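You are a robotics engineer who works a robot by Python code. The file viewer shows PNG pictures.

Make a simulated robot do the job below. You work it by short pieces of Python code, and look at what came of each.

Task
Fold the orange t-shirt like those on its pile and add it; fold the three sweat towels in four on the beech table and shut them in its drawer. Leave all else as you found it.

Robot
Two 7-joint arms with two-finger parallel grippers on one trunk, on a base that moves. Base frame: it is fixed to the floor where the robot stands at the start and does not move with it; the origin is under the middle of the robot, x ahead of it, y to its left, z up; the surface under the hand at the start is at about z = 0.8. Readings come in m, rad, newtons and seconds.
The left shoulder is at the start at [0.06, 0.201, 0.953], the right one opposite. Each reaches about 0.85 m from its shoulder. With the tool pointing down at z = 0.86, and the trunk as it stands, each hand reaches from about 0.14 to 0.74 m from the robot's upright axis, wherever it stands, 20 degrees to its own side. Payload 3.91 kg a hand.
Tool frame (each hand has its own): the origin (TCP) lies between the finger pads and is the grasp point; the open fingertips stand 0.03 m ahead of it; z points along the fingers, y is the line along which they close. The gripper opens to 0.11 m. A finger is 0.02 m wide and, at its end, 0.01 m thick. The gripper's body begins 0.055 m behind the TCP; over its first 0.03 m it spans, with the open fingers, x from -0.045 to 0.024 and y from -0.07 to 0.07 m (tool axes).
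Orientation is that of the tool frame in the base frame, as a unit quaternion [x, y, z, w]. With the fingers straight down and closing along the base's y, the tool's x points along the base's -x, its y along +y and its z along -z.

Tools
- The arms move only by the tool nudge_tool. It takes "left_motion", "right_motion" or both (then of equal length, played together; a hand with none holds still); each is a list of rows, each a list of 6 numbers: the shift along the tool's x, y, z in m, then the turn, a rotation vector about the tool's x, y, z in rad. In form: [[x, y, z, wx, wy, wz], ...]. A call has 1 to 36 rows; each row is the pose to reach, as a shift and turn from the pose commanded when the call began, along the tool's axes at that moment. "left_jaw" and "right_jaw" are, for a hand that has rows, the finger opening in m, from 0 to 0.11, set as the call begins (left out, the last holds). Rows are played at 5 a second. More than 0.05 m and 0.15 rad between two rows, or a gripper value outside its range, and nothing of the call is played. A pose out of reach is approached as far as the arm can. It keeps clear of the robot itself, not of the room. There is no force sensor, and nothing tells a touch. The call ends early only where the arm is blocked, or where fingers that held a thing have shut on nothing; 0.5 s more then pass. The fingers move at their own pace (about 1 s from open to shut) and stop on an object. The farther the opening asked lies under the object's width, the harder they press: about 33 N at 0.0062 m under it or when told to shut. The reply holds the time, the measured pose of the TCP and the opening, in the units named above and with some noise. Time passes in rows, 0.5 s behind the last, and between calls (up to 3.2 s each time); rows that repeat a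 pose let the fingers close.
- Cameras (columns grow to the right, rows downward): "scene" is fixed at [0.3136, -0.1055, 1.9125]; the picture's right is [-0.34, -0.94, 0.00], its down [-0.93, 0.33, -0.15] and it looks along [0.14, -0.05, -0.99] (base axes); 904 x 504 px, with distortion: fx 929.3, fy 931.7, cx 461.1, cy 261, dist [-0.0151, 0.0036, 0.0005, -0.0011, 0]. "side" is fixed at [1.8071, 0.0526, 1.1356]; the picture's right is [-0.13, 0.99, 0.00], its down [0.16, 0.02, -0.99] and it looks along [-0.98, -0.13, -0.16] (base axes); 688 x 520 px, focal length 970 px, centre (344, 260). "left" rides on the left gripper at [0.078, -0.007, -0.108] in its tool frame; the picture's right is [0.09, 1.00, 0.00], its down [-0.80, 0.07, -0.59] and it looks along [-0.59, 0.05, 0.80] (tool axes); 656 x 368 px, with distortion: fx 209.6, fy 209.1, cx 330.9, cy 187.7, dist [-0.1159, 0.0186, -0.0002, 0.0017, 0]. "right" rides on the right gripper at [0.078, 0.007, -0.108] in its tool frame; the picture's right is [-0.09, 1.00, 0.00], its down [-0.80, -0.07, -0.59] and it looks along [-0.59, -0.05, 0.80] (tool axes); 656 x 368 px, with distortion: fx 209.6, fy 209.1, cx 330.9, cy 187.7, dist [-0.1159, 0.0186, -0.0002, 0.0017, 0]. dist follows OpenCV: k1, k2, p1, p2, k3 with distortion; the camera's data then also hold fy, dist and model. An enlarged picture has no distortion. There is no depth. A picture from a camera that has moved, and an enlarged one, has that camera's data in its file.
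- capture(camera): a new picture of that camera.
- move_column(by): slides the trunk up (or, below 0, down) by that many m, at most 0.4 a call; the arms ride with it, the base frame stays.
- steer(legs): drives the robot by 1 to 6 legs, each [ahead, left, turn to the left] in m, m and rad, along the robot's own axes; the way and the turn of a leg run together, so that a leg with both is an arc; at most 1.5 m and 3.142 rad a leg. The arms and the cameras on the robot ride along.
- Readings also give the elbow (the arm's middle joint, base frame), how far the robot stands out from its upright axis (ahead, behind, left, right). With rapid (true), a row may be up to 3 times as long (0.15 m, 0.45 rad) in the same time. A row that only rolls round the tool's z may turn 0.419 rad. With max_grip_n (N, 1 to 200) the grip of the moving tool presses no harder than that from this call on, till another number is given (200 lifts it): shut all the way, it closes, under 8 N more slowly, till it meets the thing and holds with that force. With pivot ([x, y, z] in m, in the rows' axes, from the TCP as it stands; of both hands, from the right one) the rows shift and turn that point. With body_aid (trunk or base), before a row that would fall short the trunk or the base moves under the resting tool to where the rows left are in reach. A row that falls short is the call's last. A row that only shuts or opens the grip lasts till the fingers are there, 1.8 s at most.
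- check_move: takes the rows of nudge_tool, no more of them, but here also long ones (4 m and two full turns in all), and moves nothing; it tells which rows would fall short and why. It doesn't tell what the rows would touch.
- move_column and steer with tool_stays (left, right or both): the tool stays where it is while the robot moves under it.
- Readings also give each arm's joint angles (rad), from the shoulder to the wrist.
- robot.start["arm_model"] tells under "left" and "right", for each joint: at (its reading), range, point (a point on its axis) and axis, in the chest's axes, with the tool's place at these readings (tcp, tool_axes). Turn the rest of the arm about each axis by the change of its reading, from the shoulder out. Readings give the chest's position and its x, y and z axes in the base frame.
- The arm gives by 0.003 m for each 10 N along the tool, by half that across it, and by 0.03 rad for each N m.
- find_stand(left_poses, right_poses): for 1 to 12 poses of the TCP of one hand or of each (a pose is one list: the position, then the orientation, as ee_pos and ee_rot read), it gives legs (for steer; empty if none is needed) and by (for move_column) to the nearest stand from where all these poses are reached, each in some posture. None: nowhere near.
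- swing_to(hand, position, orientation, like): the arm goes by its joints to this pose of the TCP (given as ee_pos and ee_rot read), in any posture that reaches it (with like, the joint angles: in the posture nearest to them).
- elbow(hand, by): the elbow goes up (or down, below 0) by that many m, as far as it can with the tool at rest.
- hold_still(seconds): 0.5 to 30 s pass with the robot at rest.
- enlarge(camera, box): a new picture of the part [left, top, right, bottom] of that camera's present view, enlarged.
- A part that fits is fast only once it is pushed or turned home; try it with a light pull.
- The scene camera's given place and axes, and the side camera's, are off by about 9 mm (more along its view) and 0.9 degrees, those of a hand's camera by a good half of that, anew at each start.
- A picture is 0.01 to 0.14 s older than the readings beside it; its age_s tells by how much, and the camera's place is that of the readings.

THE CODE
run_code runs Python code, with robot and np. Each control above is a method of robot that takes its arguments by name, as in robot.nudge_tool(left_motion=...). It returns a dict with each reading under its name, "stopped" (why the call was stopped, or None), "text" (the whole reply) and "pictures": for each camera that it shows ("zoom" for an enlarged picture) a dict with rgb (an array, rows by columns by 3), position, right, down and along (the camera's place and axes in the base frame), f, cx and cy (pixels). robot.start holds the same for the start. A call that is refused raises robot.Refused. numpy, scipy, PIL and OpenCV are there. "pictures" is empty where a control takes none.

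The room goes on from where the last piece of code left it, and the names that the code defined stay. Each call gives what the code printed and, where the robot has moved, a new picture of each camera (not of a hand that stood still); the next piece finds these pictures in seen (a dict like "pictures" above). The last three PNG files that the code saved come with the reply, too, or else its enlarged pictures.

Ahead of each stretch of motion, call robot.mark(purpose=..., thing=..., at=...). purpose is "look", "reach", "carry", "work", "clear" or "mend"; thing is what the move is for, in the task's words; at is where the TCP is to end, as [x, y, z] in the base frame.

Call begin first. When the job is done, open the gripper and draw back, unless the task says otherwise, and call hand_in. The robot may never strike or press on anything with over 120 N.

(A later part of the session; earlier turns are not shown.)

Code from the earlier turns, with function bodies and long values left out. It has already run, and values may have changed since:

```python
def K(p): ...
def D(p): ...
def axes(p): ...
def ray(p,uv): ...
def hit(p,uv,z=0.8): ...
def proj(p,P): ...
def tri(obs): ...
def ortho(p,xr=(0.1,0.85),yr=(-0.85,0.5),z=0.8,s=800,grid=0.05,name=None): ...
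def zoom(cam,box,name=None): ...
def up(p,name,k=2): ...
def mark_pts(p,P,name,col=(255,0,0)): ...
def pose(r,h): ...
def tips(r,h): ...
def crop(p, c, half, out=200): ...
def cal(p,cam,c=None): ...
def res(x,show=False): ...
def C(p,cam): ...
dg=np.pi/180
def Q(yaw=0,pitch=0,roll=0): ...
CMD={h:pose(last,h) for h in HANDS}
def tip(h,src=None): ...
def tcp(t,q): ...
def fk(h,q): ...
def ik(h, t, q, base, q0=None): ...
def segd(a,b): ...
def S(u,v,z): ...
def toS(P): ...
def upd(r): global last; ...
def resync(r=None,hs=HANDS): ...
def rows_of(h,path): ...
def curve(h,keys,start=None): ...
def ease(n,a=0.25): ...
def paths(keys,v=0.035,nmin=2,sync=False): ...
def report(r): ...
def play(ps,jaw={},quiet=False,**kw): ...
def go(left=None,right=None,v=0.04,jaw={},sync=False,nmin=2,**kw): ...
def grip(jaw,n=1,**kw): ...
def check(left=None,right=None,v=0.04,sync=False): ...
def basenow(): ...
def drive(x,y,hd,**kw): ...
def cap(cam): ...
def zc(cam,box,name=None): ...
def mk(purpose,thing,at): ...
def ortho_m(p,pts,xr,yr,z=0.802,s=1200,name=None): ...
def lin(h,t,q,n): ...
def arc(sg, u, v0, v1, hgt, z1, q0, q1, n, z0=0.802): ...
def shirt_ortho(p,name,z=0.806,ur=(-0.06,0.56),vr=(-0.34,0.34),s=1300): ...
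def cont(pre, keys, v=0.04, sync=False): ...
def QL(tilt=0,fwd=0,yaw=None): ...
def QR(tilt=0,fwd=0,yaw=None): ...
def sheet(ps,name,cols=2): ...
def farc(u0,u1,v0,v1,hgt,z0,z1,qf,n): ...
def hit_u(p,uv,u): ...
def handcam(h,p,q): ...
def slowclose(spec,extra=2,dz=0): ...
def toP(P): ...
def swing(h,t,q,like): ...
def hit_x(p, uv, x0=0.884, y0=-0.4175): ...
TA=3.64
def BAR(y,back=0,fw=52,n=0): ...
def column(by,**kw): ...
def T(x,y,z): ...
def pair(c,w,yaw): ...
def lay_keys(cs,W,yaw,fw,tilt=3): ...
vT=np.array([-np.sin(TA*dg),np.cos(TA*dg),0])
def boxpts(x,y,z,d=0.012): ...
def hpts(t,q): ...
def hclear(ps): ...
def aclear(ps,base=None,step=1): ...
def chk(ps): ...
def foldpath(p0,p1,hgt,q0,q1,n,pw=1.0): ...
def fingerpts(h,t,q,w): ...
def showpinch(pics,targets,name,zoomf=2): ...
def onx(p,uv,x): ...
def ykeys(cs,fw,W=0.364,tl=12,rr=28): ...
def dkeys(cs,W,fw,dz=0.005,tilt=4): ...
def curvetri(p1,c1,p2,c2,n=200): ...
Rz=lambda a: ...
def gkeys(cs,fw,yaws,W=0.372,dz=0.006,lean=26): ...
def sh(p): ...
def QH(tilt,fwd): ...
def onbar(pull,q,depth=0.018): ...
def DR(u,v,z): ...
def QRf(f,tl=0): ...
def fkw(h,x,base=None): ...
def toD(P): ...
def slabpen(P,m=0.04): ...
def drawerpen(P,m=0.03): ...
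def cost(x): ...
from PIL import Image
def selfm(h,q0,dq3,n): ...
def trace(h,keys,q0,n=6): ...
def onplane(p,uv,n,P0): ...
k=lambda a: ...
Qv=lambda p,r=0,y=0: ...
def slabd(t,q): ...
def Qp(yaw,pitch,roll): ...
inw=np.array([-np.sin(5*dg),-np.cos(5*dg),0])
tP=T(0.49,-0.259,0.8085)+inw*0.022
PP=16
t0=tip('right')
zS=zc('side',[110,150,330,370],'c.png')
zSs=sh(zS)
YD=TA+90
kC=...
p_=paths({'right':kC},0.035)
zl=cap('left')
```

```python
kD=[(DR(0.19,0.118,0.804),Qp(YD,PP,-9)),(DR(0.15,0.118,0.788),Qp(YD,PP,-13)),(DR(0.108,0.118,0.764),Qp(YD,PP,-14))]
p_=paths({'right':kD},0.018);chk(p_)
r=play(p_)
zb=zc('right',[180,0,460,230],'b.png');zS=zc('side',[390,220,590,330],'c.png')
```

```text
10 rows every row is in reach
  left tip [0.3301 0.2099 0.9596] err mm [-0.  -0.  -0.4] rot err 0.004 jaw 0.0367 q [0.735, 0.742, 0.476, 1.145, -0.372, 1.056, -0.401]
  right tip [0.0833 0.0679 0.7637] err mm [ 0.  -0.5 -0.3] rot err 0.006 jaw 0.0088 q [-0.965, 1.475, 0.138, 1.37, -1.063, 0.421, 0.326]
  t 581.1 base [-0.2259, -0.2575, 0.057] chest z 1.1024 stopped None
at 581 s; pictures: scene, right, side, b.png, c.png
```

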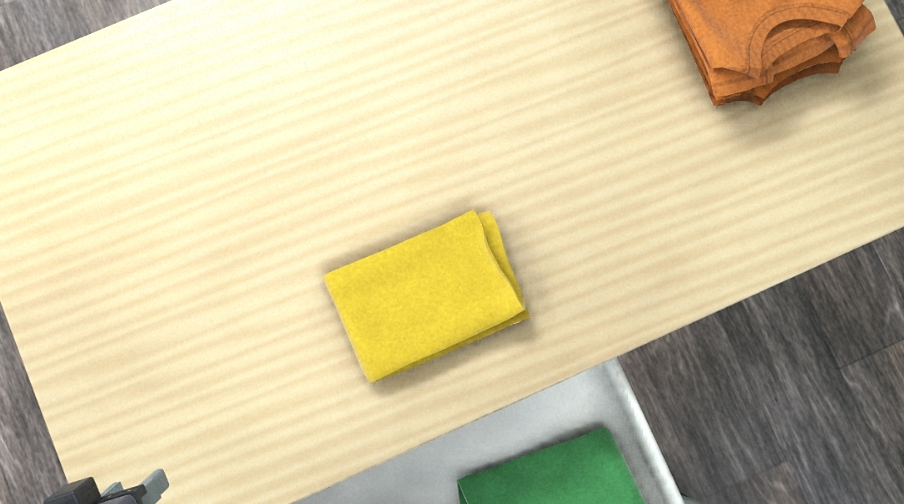

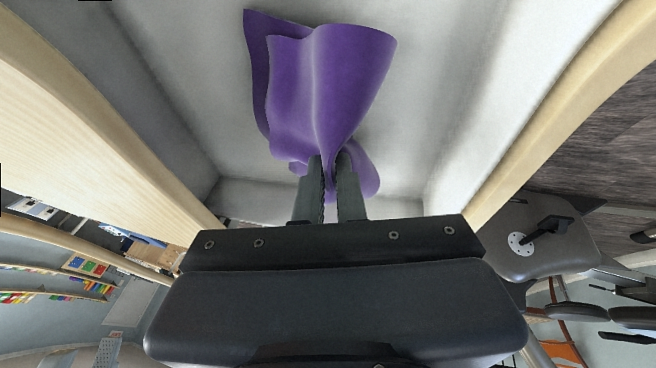

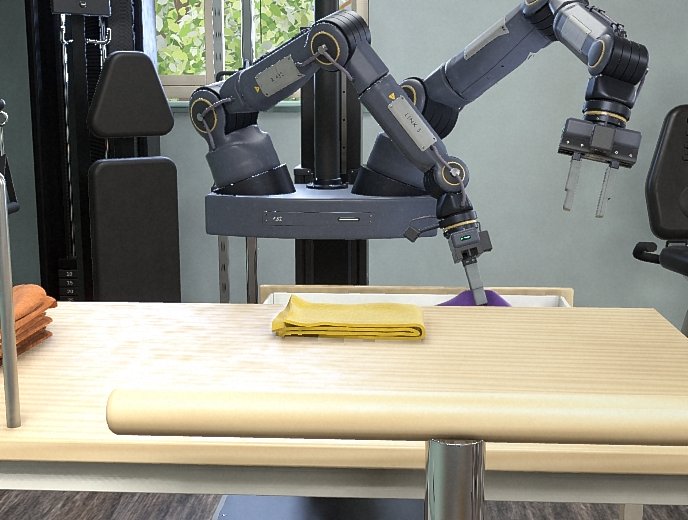

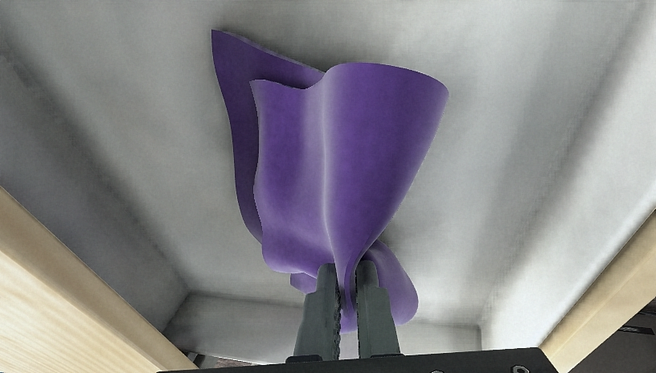

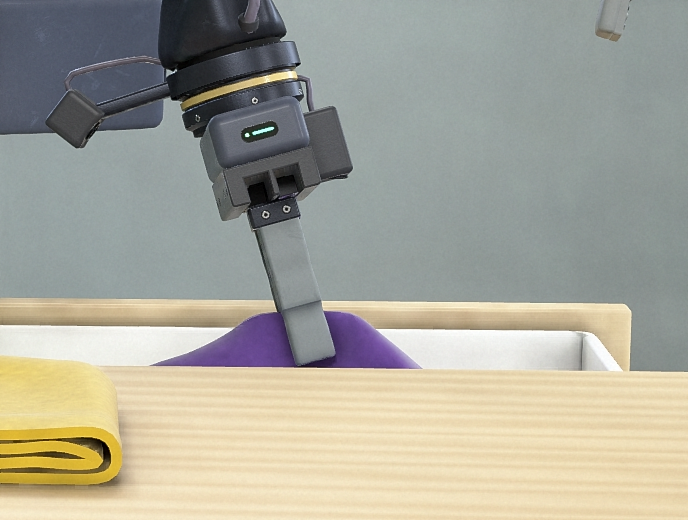

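```python
print(toD(hit(zb,[(212,30),(250,82),(265,262),(292,280),(415,310)],0.69)).round(3))
z1=zc('right',[235,0,335,70],'a.png');z2=zc('right',[260,120,400,215],'b.png')
```

```text
[[0.188 0.023 0.69 ]
 [0.175 0.045 0.69 ]
 [0.214 0.187 0.69 ]
 [0.192 0.209 0.69 ]
 [0.066 0.235 0.69 ]]
at 581 s; pictures: a.png, b.png
```

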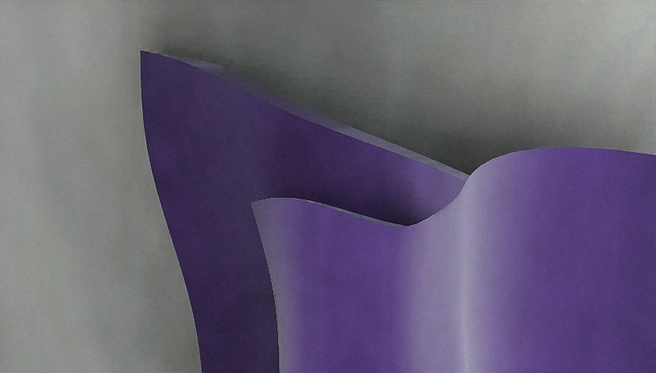

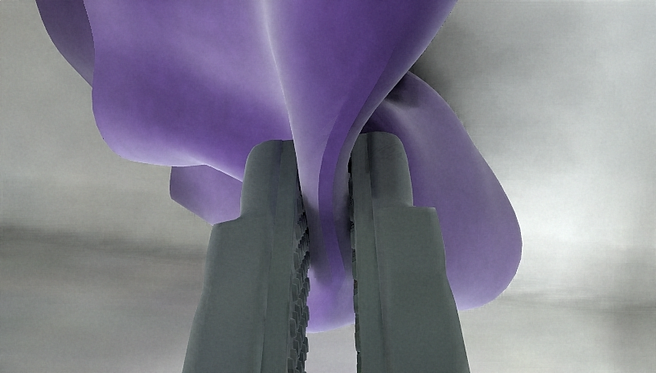

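```python
kD=[(DR(0.075,0.118,0.742),Qp(YD,PP,-8)),(DR(0.052,0.118,0.712),Qp(YD,PP,3))]
p_=paths({'right':kD},0.018);chk(p_)
for t,q in p_['right'][-4:]:
    H=toD(hpts(t,q));m=(H[:,0]<0.004)&(H[:,0]>-0.035);print(toD([t]).round(3),'over panel',(H[m,2].min()-0.77).round(3) if m.any() else None, round(slabd(t,q),3))
r=play(p_)
zb=zc('right',[160,0,480,260],'b.png')
```

```text
6 rows every row is in reach
[[0.071 0.118 0.738]] over panel 0.035 0.013
[[0.061 0.118 0.728]] over panel 0.029 0.018
[[0.054 0.118 0.717]] over panel 0.023 0.026
[[0.052 0.118 0.712]] over panel 0.02 0.031
  left tip [0.3301 0.2099 0.9596] err mm [-0.  -0.  -0.4] rot err 0.004 jaw 0.0367 q [0.735, 0.74, 0.476, 1.147, -0.372, 1.056, -0.401]
  right tip [0.0273 0.0649 0.7125] err mm [-0.1 -0.2  0.5] rot err 0.005 jaw 0.0086 q [-0.764, 1.632, 0.372, 1.292, -0.939, 0.485, 0.084]
  t 582.8 base [-0.2259, -0.2574, 0.057] chest z 1.1024 stopped None
at 583 s; pictures: scene, right, side, b.png
```

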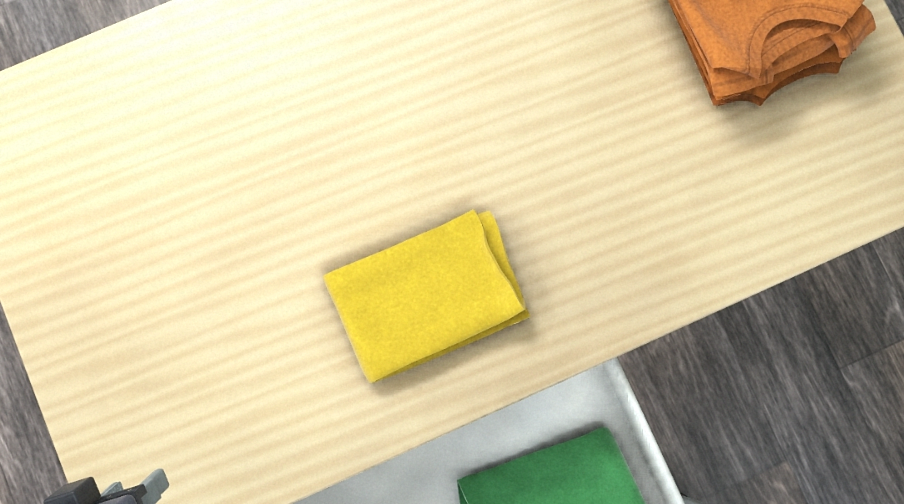

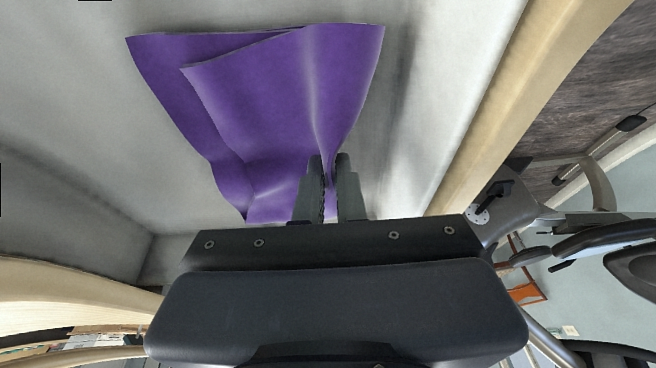

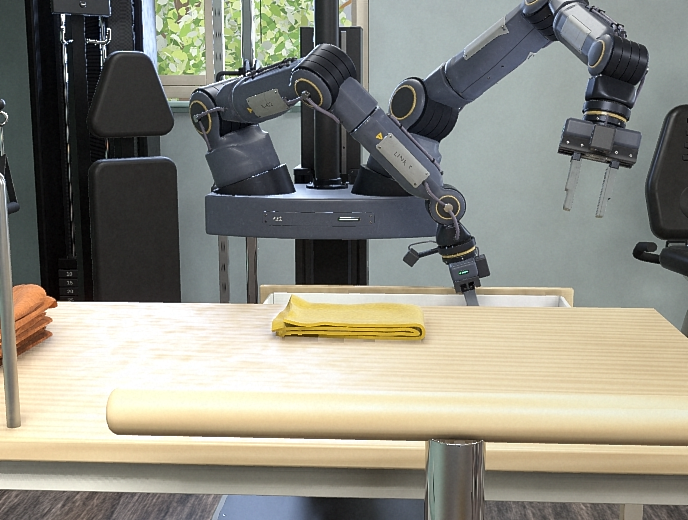

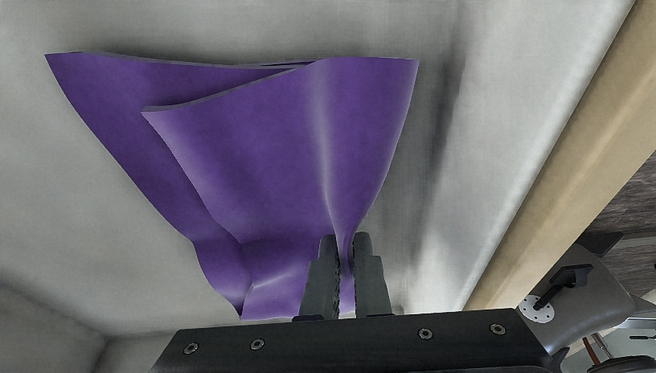

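```python
print(toD(hit(zb,[(46,55),(143,112),(240,318),(418,60)],0.70)).round(3))
kd=[(DR(0.047,0.118,0.713),Qp(YD,PP,4)),(DR(0.039,0.118,0.724),Qp(YD,PP,7)),(DR(0.042,0.112,0.758),Qp(YD,PP,8))]
ke=[(DR(0.08,0.06,0.80),Qp(YD,PP+2,6)),(DR(0.125,-0.03,0.81),Qp(YD,PP+6,0))]
p_=paths({'right':kd},0.012);p_['right']=[(tip('right'),CMD['right'][1])]*3+p_['right']
p_=cont(p_,{'right':ke},0.035);chk(p_);print(min(slabd(*a) for a in p_['right']))
mk('clear','sweat towels',tcp(*ke[-1]))
r=play(p_,{'right':0.03},max_grip_n=200)
zb=zc('right',[200,0,480,230],'b.png')
```

```text
[[0.152 0.014 0.7  ]
 [0.131 0.035 0.7  ]
 [0.164 0.213 0.7  ]
 [0.016 0.029 0.7  ]]
16 rows every row is in reach
0.008157326309884695
  left tip [0.3301 0.21   0.9597] err mm [-0.   0.1 -0.3] rot err 0.004 jaw 0.0367 q [0.737, 0.74, 0.476, 1.143, -0.37, 1.059, -0.403]
  right tip [ 0.11   -0.079   0.8104] err mm [ 0.4 -1.   0.4] rot err 0.003 jaw 0.0297 q [-0.424, 1.164, 0.316, 1.826, -1.04, 0.297, -0.012]
  t 586.9 base [-0.2259, -0.2574, 0.057] chest z 1.1011 stopped None
at 587 s; pictures: scene, right, side, b.png
```

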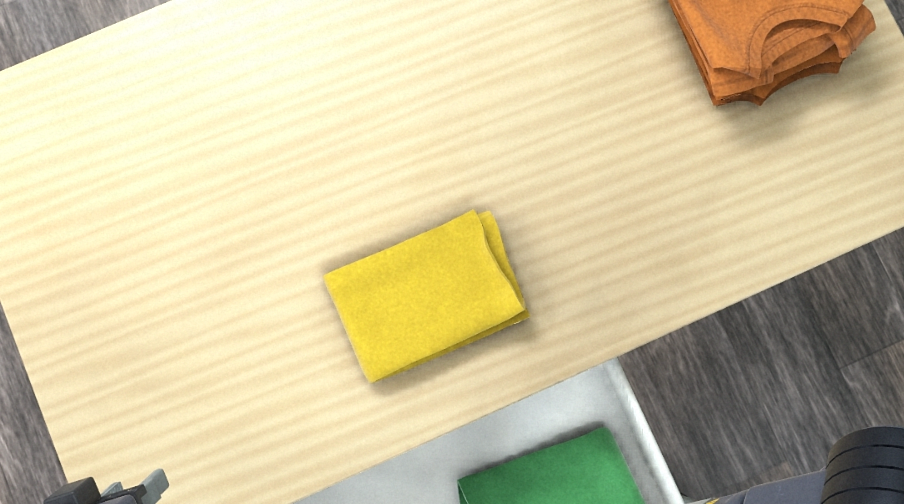

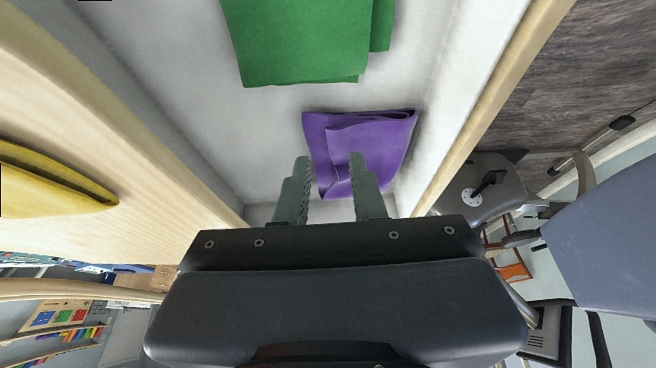

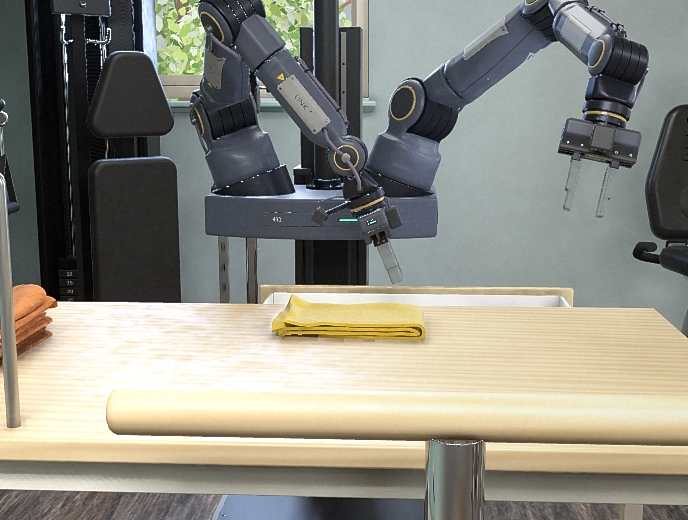

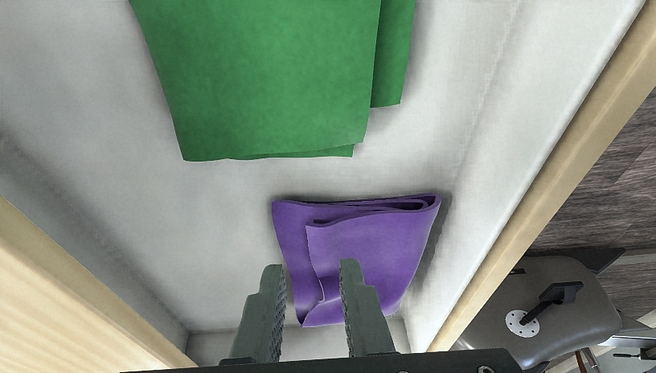

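```python
z1=zc('right',[290,95,430,150],'a.png');z2=zc('right',[295,140,405,210],'b.png')
pr4=cap('right');ortho(pr4,(-0.04,0.30),(-0.2,0.24),0.70,2000,0.02,'c.png')
```

```text
at 587 s; pictures: a.png, b.png, c.png
```

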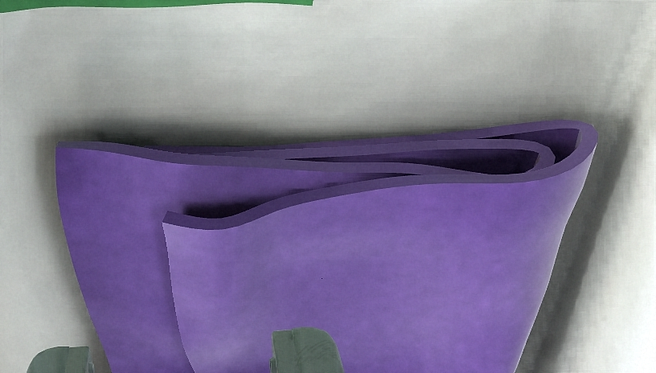

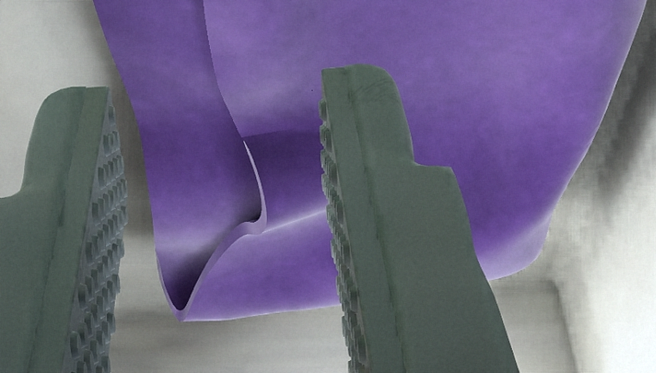

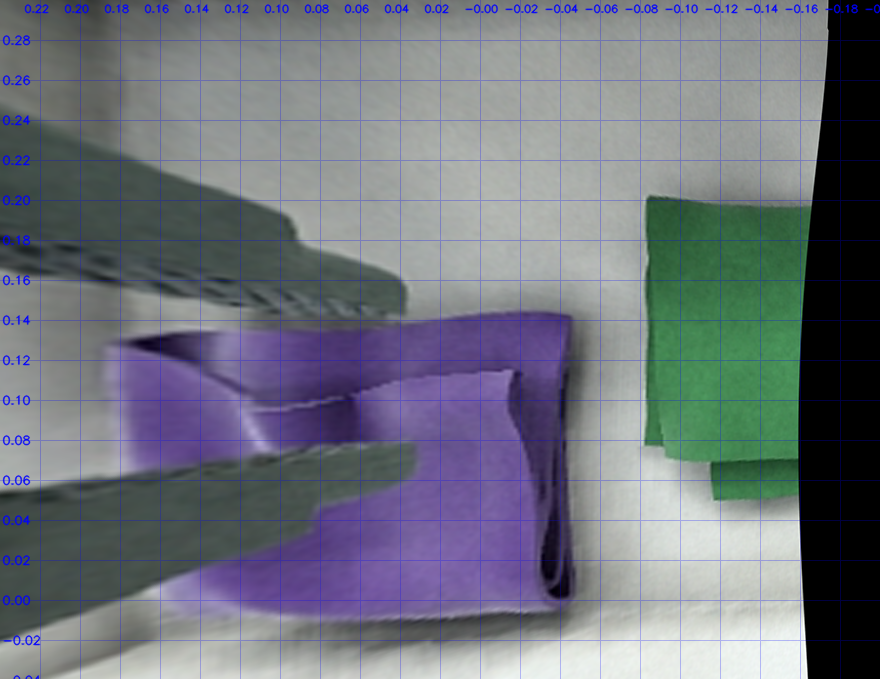

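```python
inY=np.array([np.sin(4*dg),-np.cos(4*dg),0]);OY=0.049
tY=T(0.426,-0.0175,0.809)+inY*(OY/2-0.004);PY=15;qY=Qp(4,PY,-12)
kL=[(T(0.395,0.04,0.90),Qp(3,PY,-12)),(tY+[-0.01,0.005,0.05],qY)]
kR=[(DR(0.14,-0.14,0.85),Qp(YD,25,0)),(DR(0.145,-0.26,0.88),Qp(YD,28,0))]
p_=paths({'left':kL,'right':kR},0.04);chk(p_);print(hclear(p_).min(),min(slabd(*a) for a in p_['right']));aclear(p_,step=3)
full=cont(p_,{'left':[(tY,qY),(tY+[0,-0.04,0.1],Qp(4,PY,-3)),(tY+[-0.02,-0.06,0.22],Qp(4,PY,0)),(DR(0.2,-0.02,1.02),Qp(TA,PY+5,0)),(DR(0.195,-0.02,0.89),Qp(TA,PY+7,-3)),(DR(0.22,0.12,0.79),Qp(TA,PY+5,-8)),(DR(0.25,0.21,0.712),Qp(TA,PY+2,0))]},0.04)
chk(full);print(hclear(full).min());aclear(full,step=4)
```

```text
9 rows every row is in reach
0.257 0.0725289467376998
[(0, np.float64(0.33), np.float64(0.0)), (3, np.float64(0.381), np.float64(0.0)), (6, np.float64(0.388), np.float64(0.0)), (8, np.float64(0.393), np.float64(0.0))]
{'left': array([ 0.21,  1.03,  0.25,  1.2 , -0.52,  0.71,  0.25]), 'right': array([ 0.56,  0.8 ,  0.75,  2.15, -0.85,  0.5 , -0.79])}
50 rows every row is in reach
0.172
[(0, np.float64(0.33), np.float64(0.0)), (4, np.float64(0.384), np.float64(0.0)), (8, np.float64(0.393), np.float64(0.0)), (12, np.float64(0.394), np.float64(0.0)), (16, np.float64(0.372), np.float64(0.0)), (20, np.float64(0.369), np.float64(0.0)), (24, np.float64(0.342), np.float64(0.0)), (28, np.float64(0.297), np.float64(0.0)), (32, np.float64(0.276), np.float64(0.0)), (36, np.float64(0.273), np.float64(0.0)), (40, np.float64(0.387), np.float64(0.0)), (44, np.float64(0.403), np.float64(0.0)), (48, np.float64(0.403), np.float64(0.0)), (49, np.float64(0.403), np.float64(0.0))]
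{'left': array([ 0.47,  0.98, -0.21,  1.71, -2.13, -0.05,  1.55]), 'right': array([ 0.56,  0.8 ,  0.75,  2.15, -0.85,  0.5 , -0.79])}
at 587 s; pictures: scene, side
```

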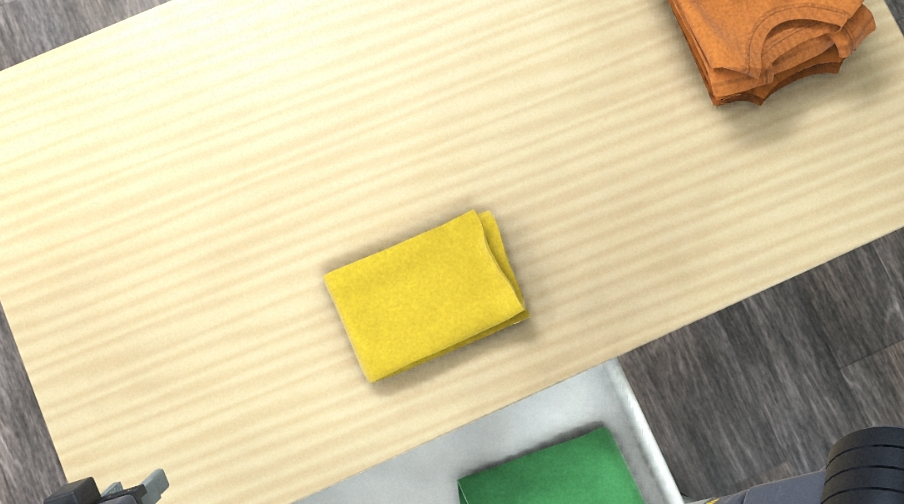

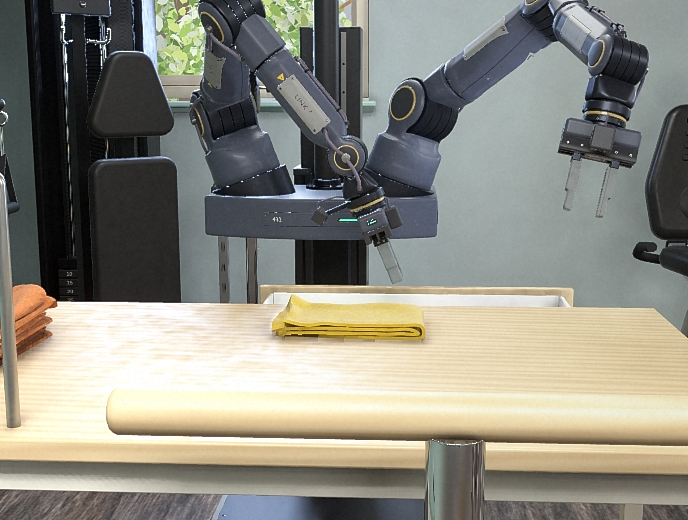

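```python
mk('reach','sweat towels',tcp(tY,qY))
r=play(p_,{'left':OY})
plh=cap('left');showpinch([plh,plh],[(tY,qY,OY),(tY+[0,0,0.012],qY,OY)],'a.png')
zS=zc('side',[260,240,480,370],'c.png')
```

```text
left tip [ 0.4172 -0.0324  0.8595] err mm [-0.1  0.6  0.6] rot err 0.005 jaw 0.0488 q [0.204, 1.005, 0.239, 1.234, -0.499, 0.693, 0.244]
  right tip [ 0.1452 -0.3067  0.8794] err mm [ 1.  -0.3 -0.6] rot err 0.004 jaw 0.0297 q [0.565, 0.792, 0.754, 2.169, -0.874, 0.496, -0.75]
  t 589.9 base [-0.2259, -0.2575, 0.057] chest z 1.1012 stopped None
at 590 s; pictures: scene, right, left, side, a.png, c.png
```

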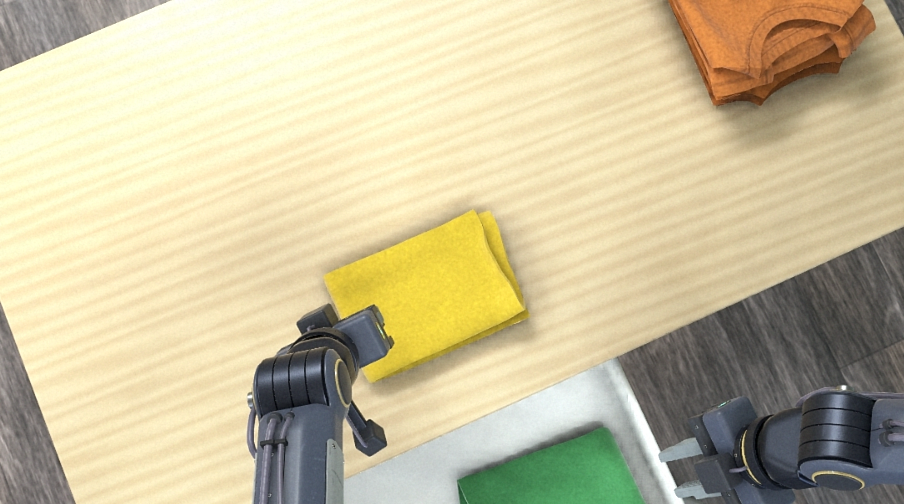

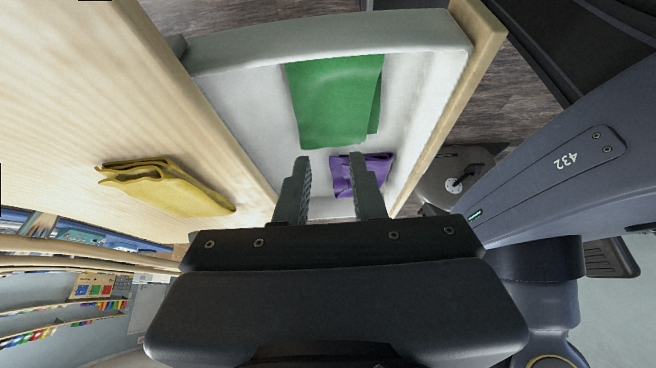

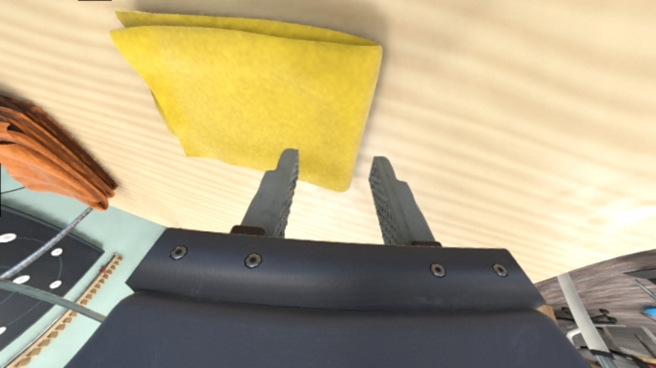

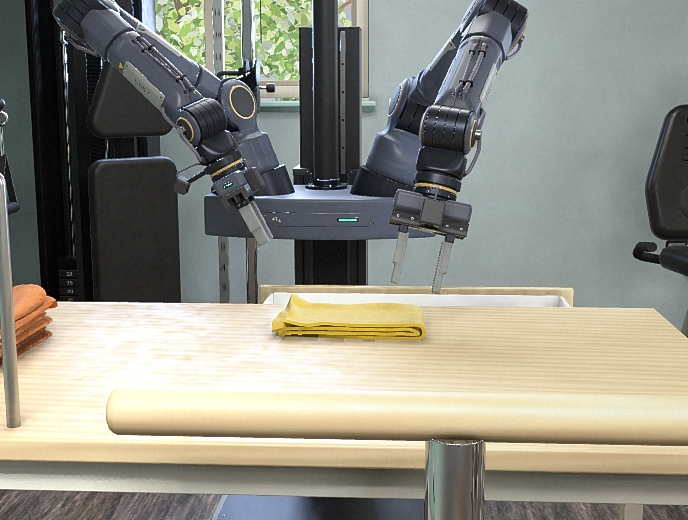

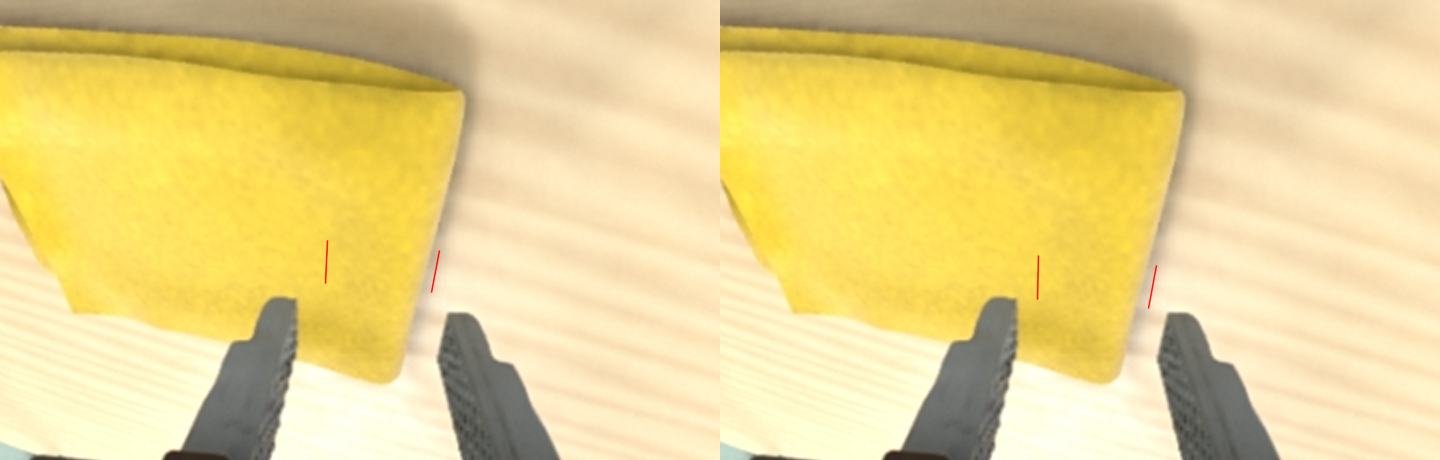

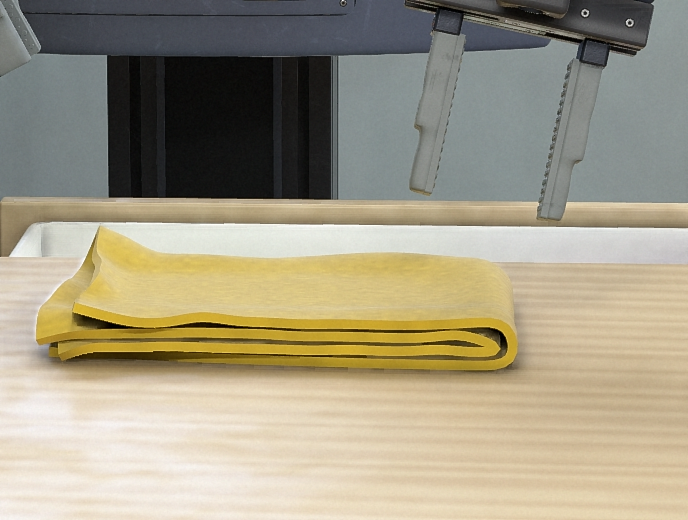

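```python
go(left=[(tY+[0,0,0.0003],qY)],v=0.02)
mk('work','sweat towels',tcp(tY+inY*0.012,qY))
slowclose({'left':(inY*0.012+[0,0,0.001],0.035)},extra=1)
r=grip({'left':0},max_grip_n=25)
zb=zc('left',[200,30,460,230],'b.png');zS=zc('side',[260,240,480,370],'c.png')
```

```text
left tip [ 0.4266 -0.0376  0.8102] err mm [-0.7  0.4  1. ] rot err 0.005 jaw 0.0488 q [0.222, 1.131, 0.241, 1.161, -0.543, 0.642, 0.25]
  right tip [ 0.145  -0.3067  0.8795] err mm [ 0.7 -0.4 -0.5] rot err 0.004 jaw 0.0297 q [0.564, 0.796, 0.749, 2.169, -0.88, 0.492, -0.749]
  t 591.0 base [-0.2259, -0.2574, 0.057] chest z 1.1027 stopped None
  left tip [ 0.4285 -0.0473  0.8122] err mm [0.1 1.9 1.9] rot err 0.006 jaw 0.0211 q [0.194, 1.129, 0.225, 1.169, -0.546, 0.625, 0.279]
  right tip [ 0.1451 -0.3068  0.8794] err mm [ 0.9 -0.4 -0.6] rot err 0.004 jaw 0.0297 q [0.564, 0.796, 0.749, 2.169, -0.88, 0.492, -0.749]
  t 596.1 base [-0.2259, -0.2575, 0.057] chest z 1.1026 stopped None
  left tip [ 0.4284 -0.0486  0.8128] err mm [0.1 0.7 2.5] rot err 0.004 jaw 0.0163 q [0.194, 1.133, 0.229, 1.162, -0.541, 0.635, 0.279]
  right tip [ 0.145  -0.3069  0.8794] err mm [ 0.8 -0.5 -0.6] rot err 0.004 jaw 0.0297 q [0.564, 0.796, 0.749, 2.168, -0.88, 0.492, -0.749]
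  t 597.0 base [-0.2259, -0.2575, 0.057] chest z 1.1026 stopped None
at 597 s; pictures: scene, left, side, b.png, c.png
```

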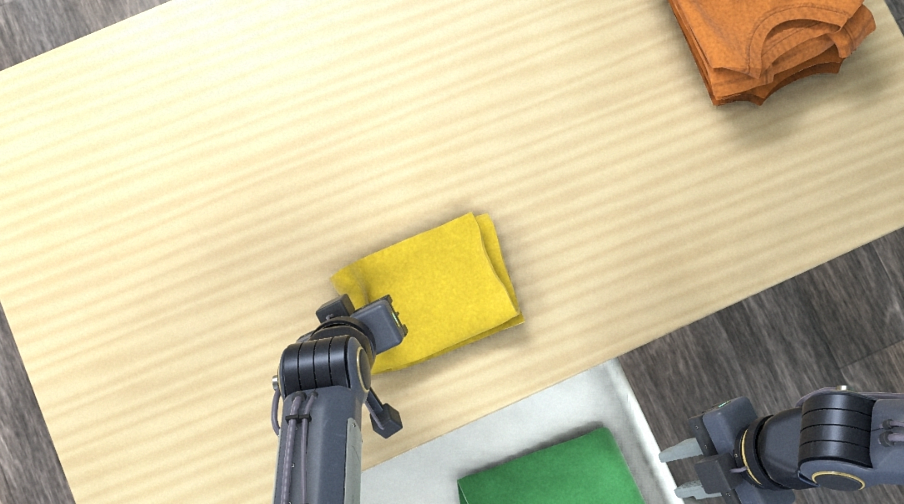

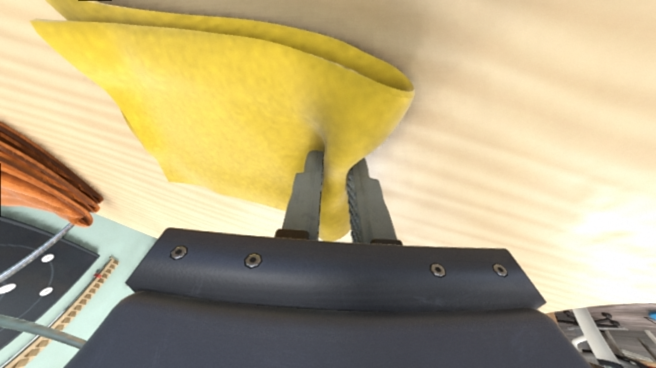

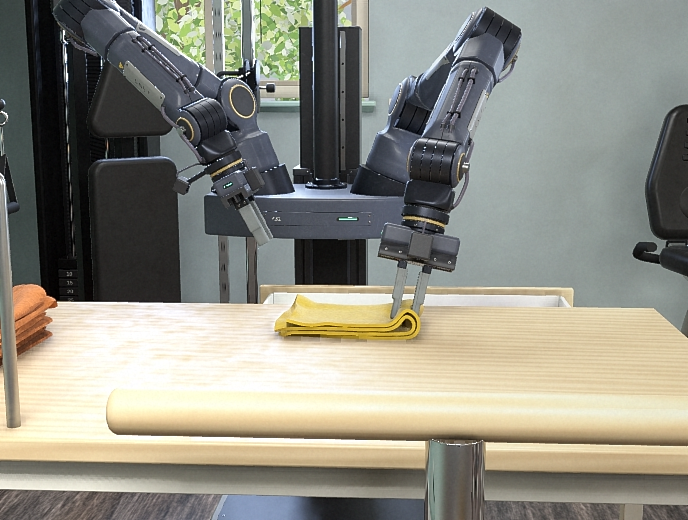

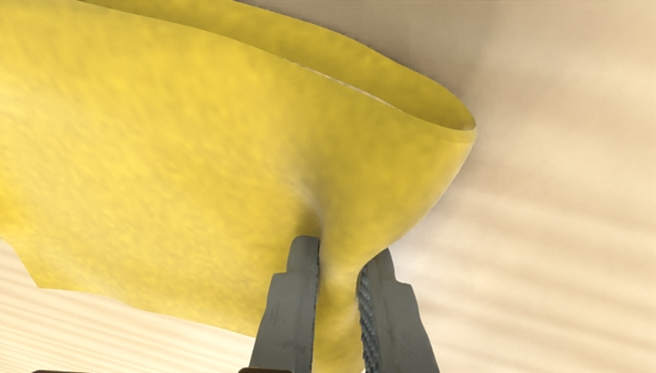

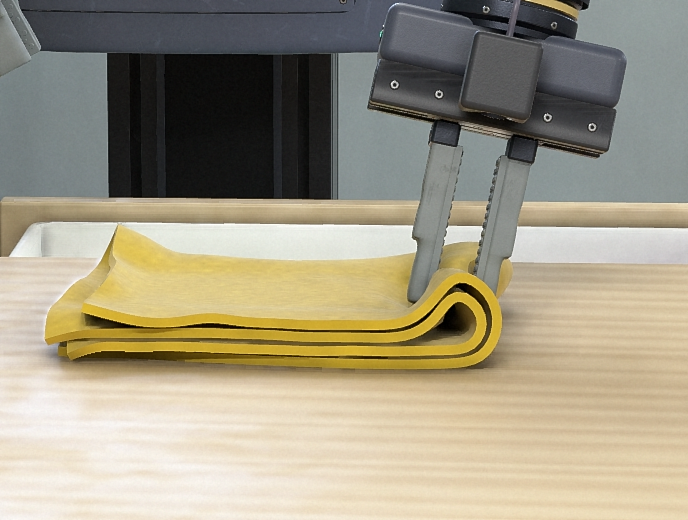

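```python
t0=tip('left')
kC=[(t0+[-0.002,-0.01,0.05],Qp(4,PY,-8)),(t0+[-0.008,-0.045,0.13],Qp(4,PY,-3)),(t0+[-0.03,-0.06,0.215],Qp(4,PY,0)),(T(0.34,-0.095,1.04),Qp(TA,PY,0))]
p_=paths({'left':kC},0.028);chk(p_);print(hclear(p_).min())
mk('carry','sweat towels',tcp(DR(0.25,0.21,0.712),Qp(TA,PY,0)))
r=play(p_)
zb=zc('left',[200,0,460,230],'b.png');zS=zc('side',[280,120,480,330],'c.png');zr=zc('right',[0,100,300,368],'a.png')
```

```text
15 rows every row is in reach
0.201
  left tip [ 0.3395 -0.0953  1.0401] err mm [-0.4 -0.4  0.1] rot err 0.007 jaw 0.0119 q [-0.175, 0.604, 0.143, 1.463, -0.59, 0.998, 0.552]
  right tip [ 0.1451 -0.307   0.8793] err mm [ 0.9 -0.6 -0.7] rot err 0.004 jaw 0.0297 q [0.564, 0.796, 0.75, 2.168, -0.878, 0.494, -0.75]
  t 600.3 base [-0.2259, -0.2575, 0.057] chest z 1.1023 stopped None
at 601 s; pictures: scene, left, side, b.png, c.png, a.png
```

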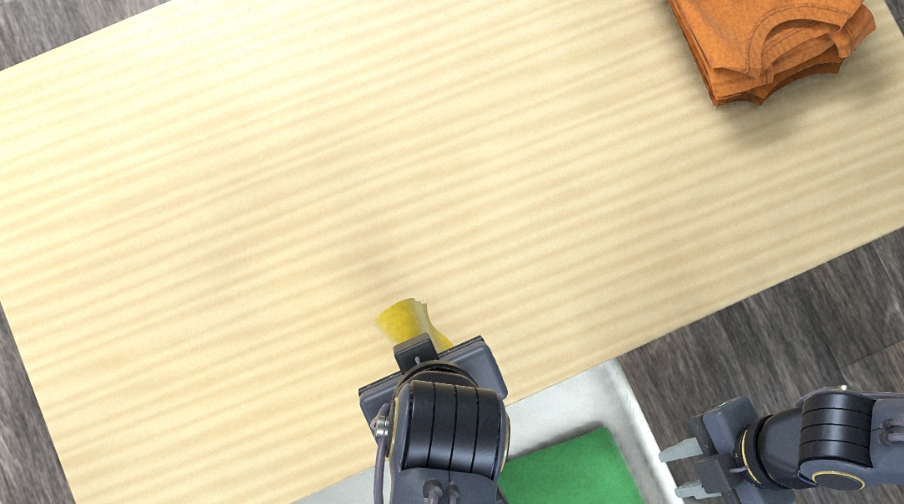

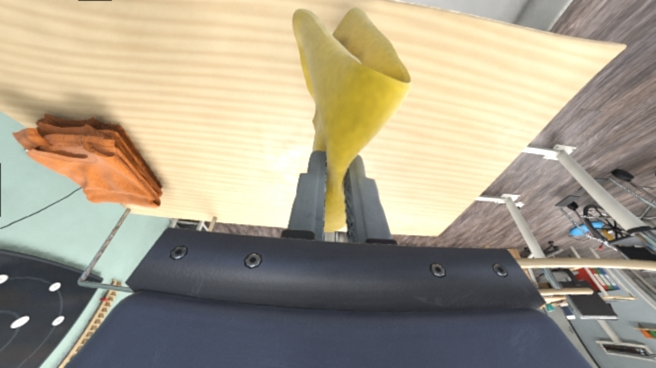

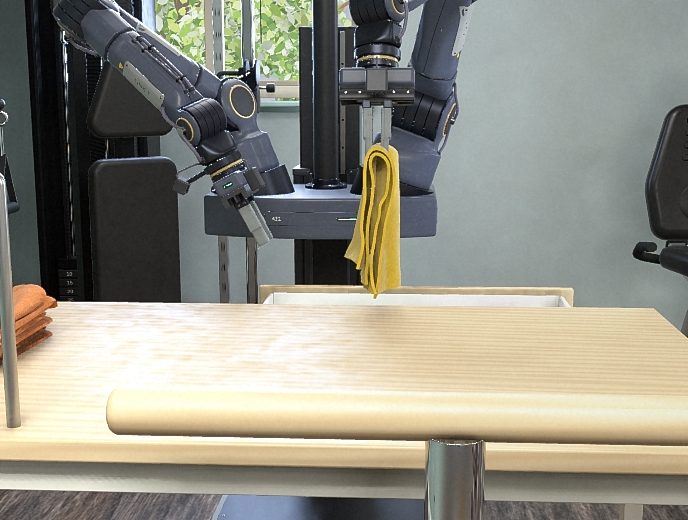

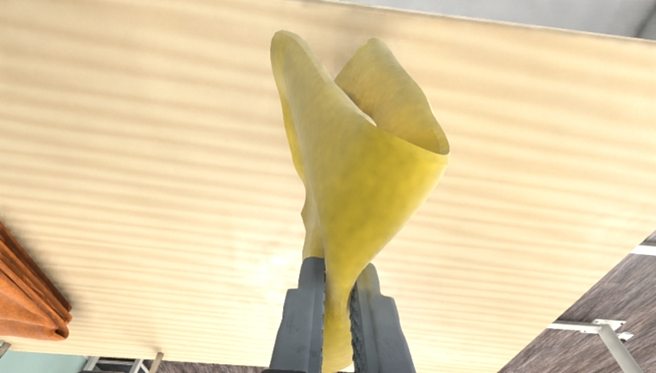

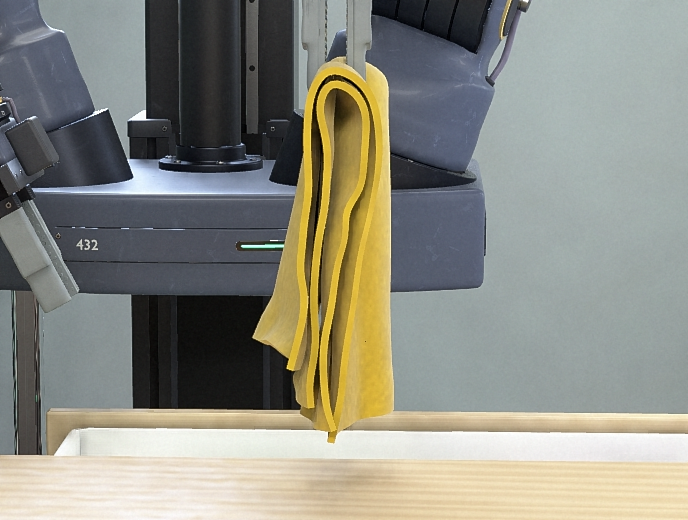

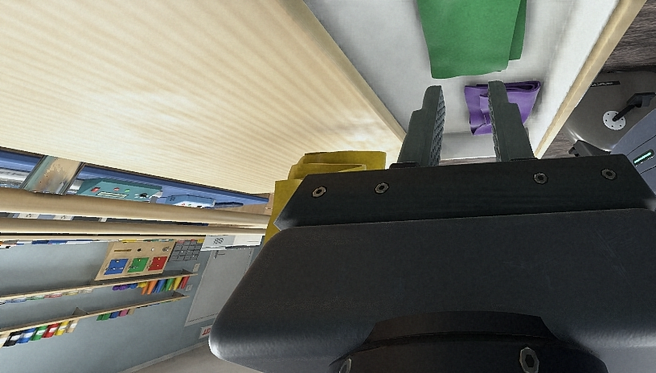

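```python
zSs=sh(zS)
for uv,x_ in [((333,442),0.40),((292,370),0.40),((312,407),0.40),((375,418),0.28),((254,338),0.28)]: print(uv,np.round(onx(zSs,uv,x_),3))
print(onplane(zr,[(303,153),(385,152),(290,168),(275,183),(365,165)],np.array([0,1.,0]),T(0,-0.10,0)).round(3))
print(tri([(zSs,(375,418)),(zb,(372,40))]),tri([(zSs,(254,338)),(zb,(283,32))]))
pS=sh(cap('scene'));print(hit(pS,[(377,320),(410,298)],1.03).round(3))
```

```text
(333, 442) [ 0.4   -0.092  0.837]
(292, 370) [ 0.4   -0.116  0.88 ]
(312, 407) [ 0.4   -0.104  0.858]
(375, 418) [ 0.28  -0.076  0.828]
(254, 338) [ 0.28  -0.154  0.879]
[[ 0.396 -0.1    0.838]
 [ 0.271 -0.1    0.843]
 [ 0.41  -0.1    0.861]
 [ 0.425 -0.1    0.882]
 [ 0.299 -0.1    0.861]]
(array([ 0.282 , -0.0771,  0.828 ]), [array([-2. ,  0.4]), array([1.5, 0.1])]) (array([ 0.2808, -0.1486,  0.8781]), [array([8.8, 1.4]), array([-8.8, -0.3])])
[[ 0.399 -0.068  1.03 ]
 [ 0.409 -0.105  1.03 ]]
at 601 s; pictures: none, as the robot has not moved
```

```python
kC=[(DR(0.26,-0.035,1.04),Qp(TA,PY,0)),(DR(0.205,-0.02,1.015),Qp(TA,PY,0)),(DR(0.203,-0.018,0.95),Qp(TA,PY+1,-1)),(DR(0.2,-0.018,0.905),Qp(TA,PY+6,-3))]
p_=paths({'left':kC},0.025);chk(p_);print(hclear(p_).min());aclear(p_,step=4)
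r=play(p_)
zb=zc('left',[200,0,460,230],'b.png');zr=zc('right',[200,90,420,240],'a.png');za=zc('scene',[340,400,560,504],'c.png')
```

```text
17 rows every row is in reach
0.173
[(0, np.float64(0.329), np.float64(0.0)), (4, np.float64(0.312), np.float64(0.0)), (8, np.float64(0.297), np.float64(0.0)), (12, np.float64(0.272), np.float64(0.0)), (16, np.float64(0.263), np.float64(0.0)), (16, np.float64(0.263), np.float64(0.0))]
{'left': array([-0.49,  0.53, -0.47,  2.26, -0.97,  0.11,  1.02]), 'right': array([ 0.57,  0.81,  0.76,  2.15, -0.87,  0.51, -0.77])}
  left tip [ 0.1831 -0.0617  0.905 ] err mm [-0.6 -0.4  0. ] rot err 0.004 jaw 0.0119 q [-0.34, 0.478, -0.29, 2.281, -1.321, 0.192, 1.339]
  right tip [ 0.145  -0.3069  0.8793] err mm [ 0.8 -0.5 -0.7] rot err 0.004 jaw 0.0297 q [0.564, 0.796, 0.75, 2.168, -0.878, 0.494, -0.75]
  t 605.5 base [-0.2259, -0.2574, 0.057] chest z 1.1023 stopped None
at 606 s; pictures: scene, left, side, b.png, a.png, c.png
```

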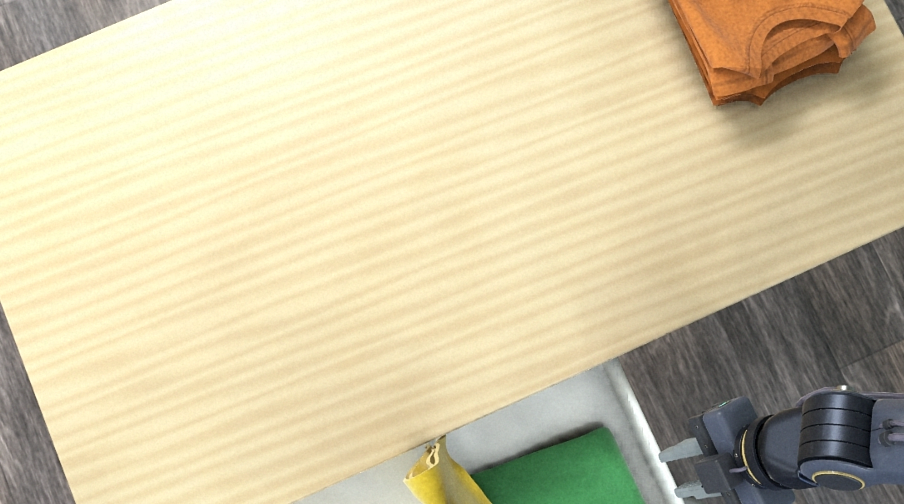

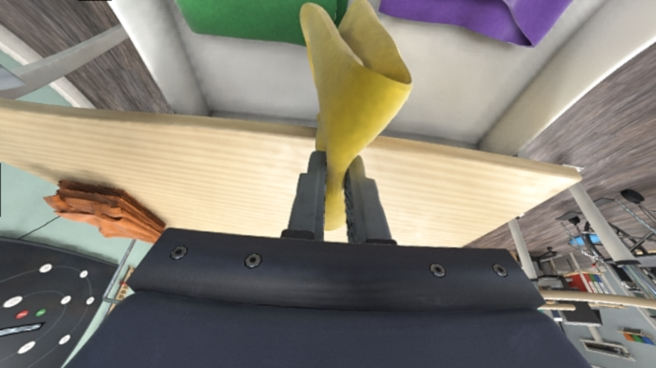

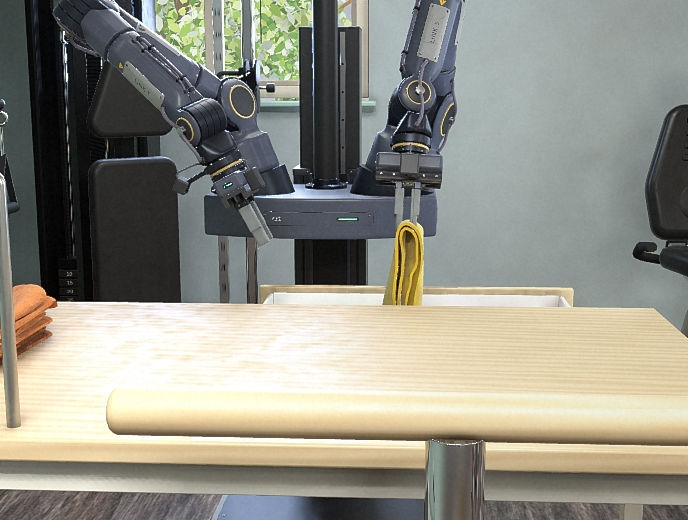

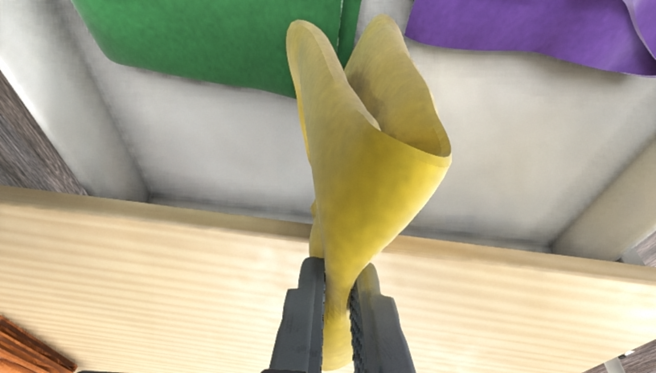

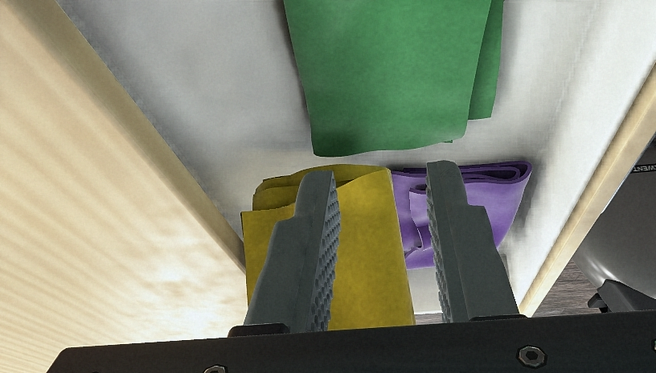

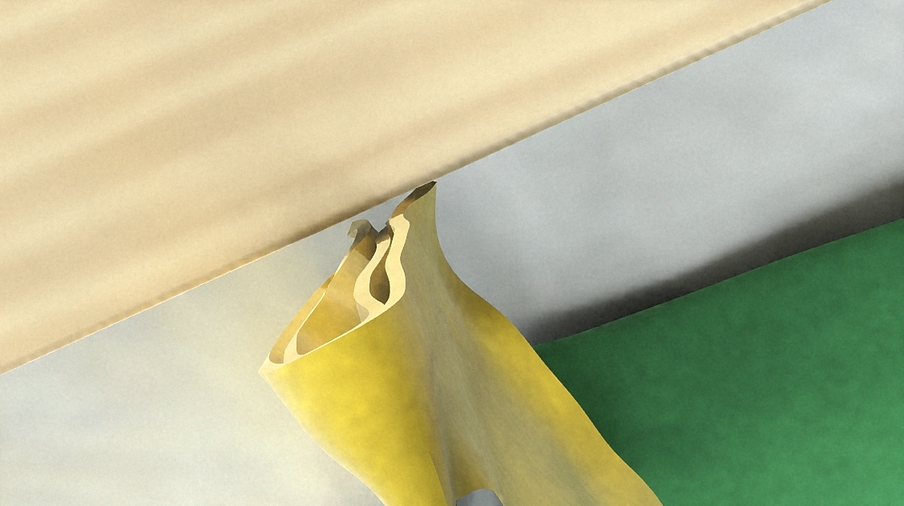

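```python
X,e=tri([(zb,(385,15)),(zr,(388,168))]);print('long near',toD([X]).round(3),e)
print('long near on z',toD(hit(zb,[(385,15)],0.693)).round(3))
print('purple edge',toD(hit(zb,[(405,42),(470,52),(540,58),(600,68),(650,73)],0.697)).round(3))
print('green corner',toD(hit(zb,[(295,97),(110,62)],0.70)).round(3))
print('far side',toD(hit(sh(za),[(435,181),(355,222)],0.72)).round(3),toD(hit(sh(za),[(400,220),(262,372)],0.88)).round(3),'edge',toD(hit(sh(za),[(435,180),(100,328)],0.785)).round(3))
print('from right cam',toD(onplane(zr,[(262,181),(388,168),(243,213)],vT,DR(0,-0.02,0))).round(3))
```

```text
long near [[ 0.152 -0.003  0.691]] [array([-0.2,  2.2]), array([ 1.2, -0.4])]
long near on z [[ 0.151 -0.003  0.693]]
purple edge [[0.163 0.015 0.697]
 [0.164 0.066 0.697]
 [0.162 0.12  0.697]
 [0.163 0.169 0.697]
 [0.162 0.208 0.697]]
green corner [[ 0.209 -0.07   0.7  ]
 [ 0.201 -0.228  0.7  ]]
far side [[ 0.282 -0.048  0.72 ]
 [ 0.28  -0.021  0.72 ]] [[ 0.281 -0.04   0.88 ]
 [ 0.26   0.009  0.88 ]] edge [[ 0.284 -0.05   0.785]
 [ 0.284  0.055  0.785]]
from right cam [[ 0.274 -0.02   0.706]
 [ 0.153 -0.02   0.703]
 [ 0.29  -0.02   0.74 ]]
at 606 s; pictures: none, as the robot has not moved
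```

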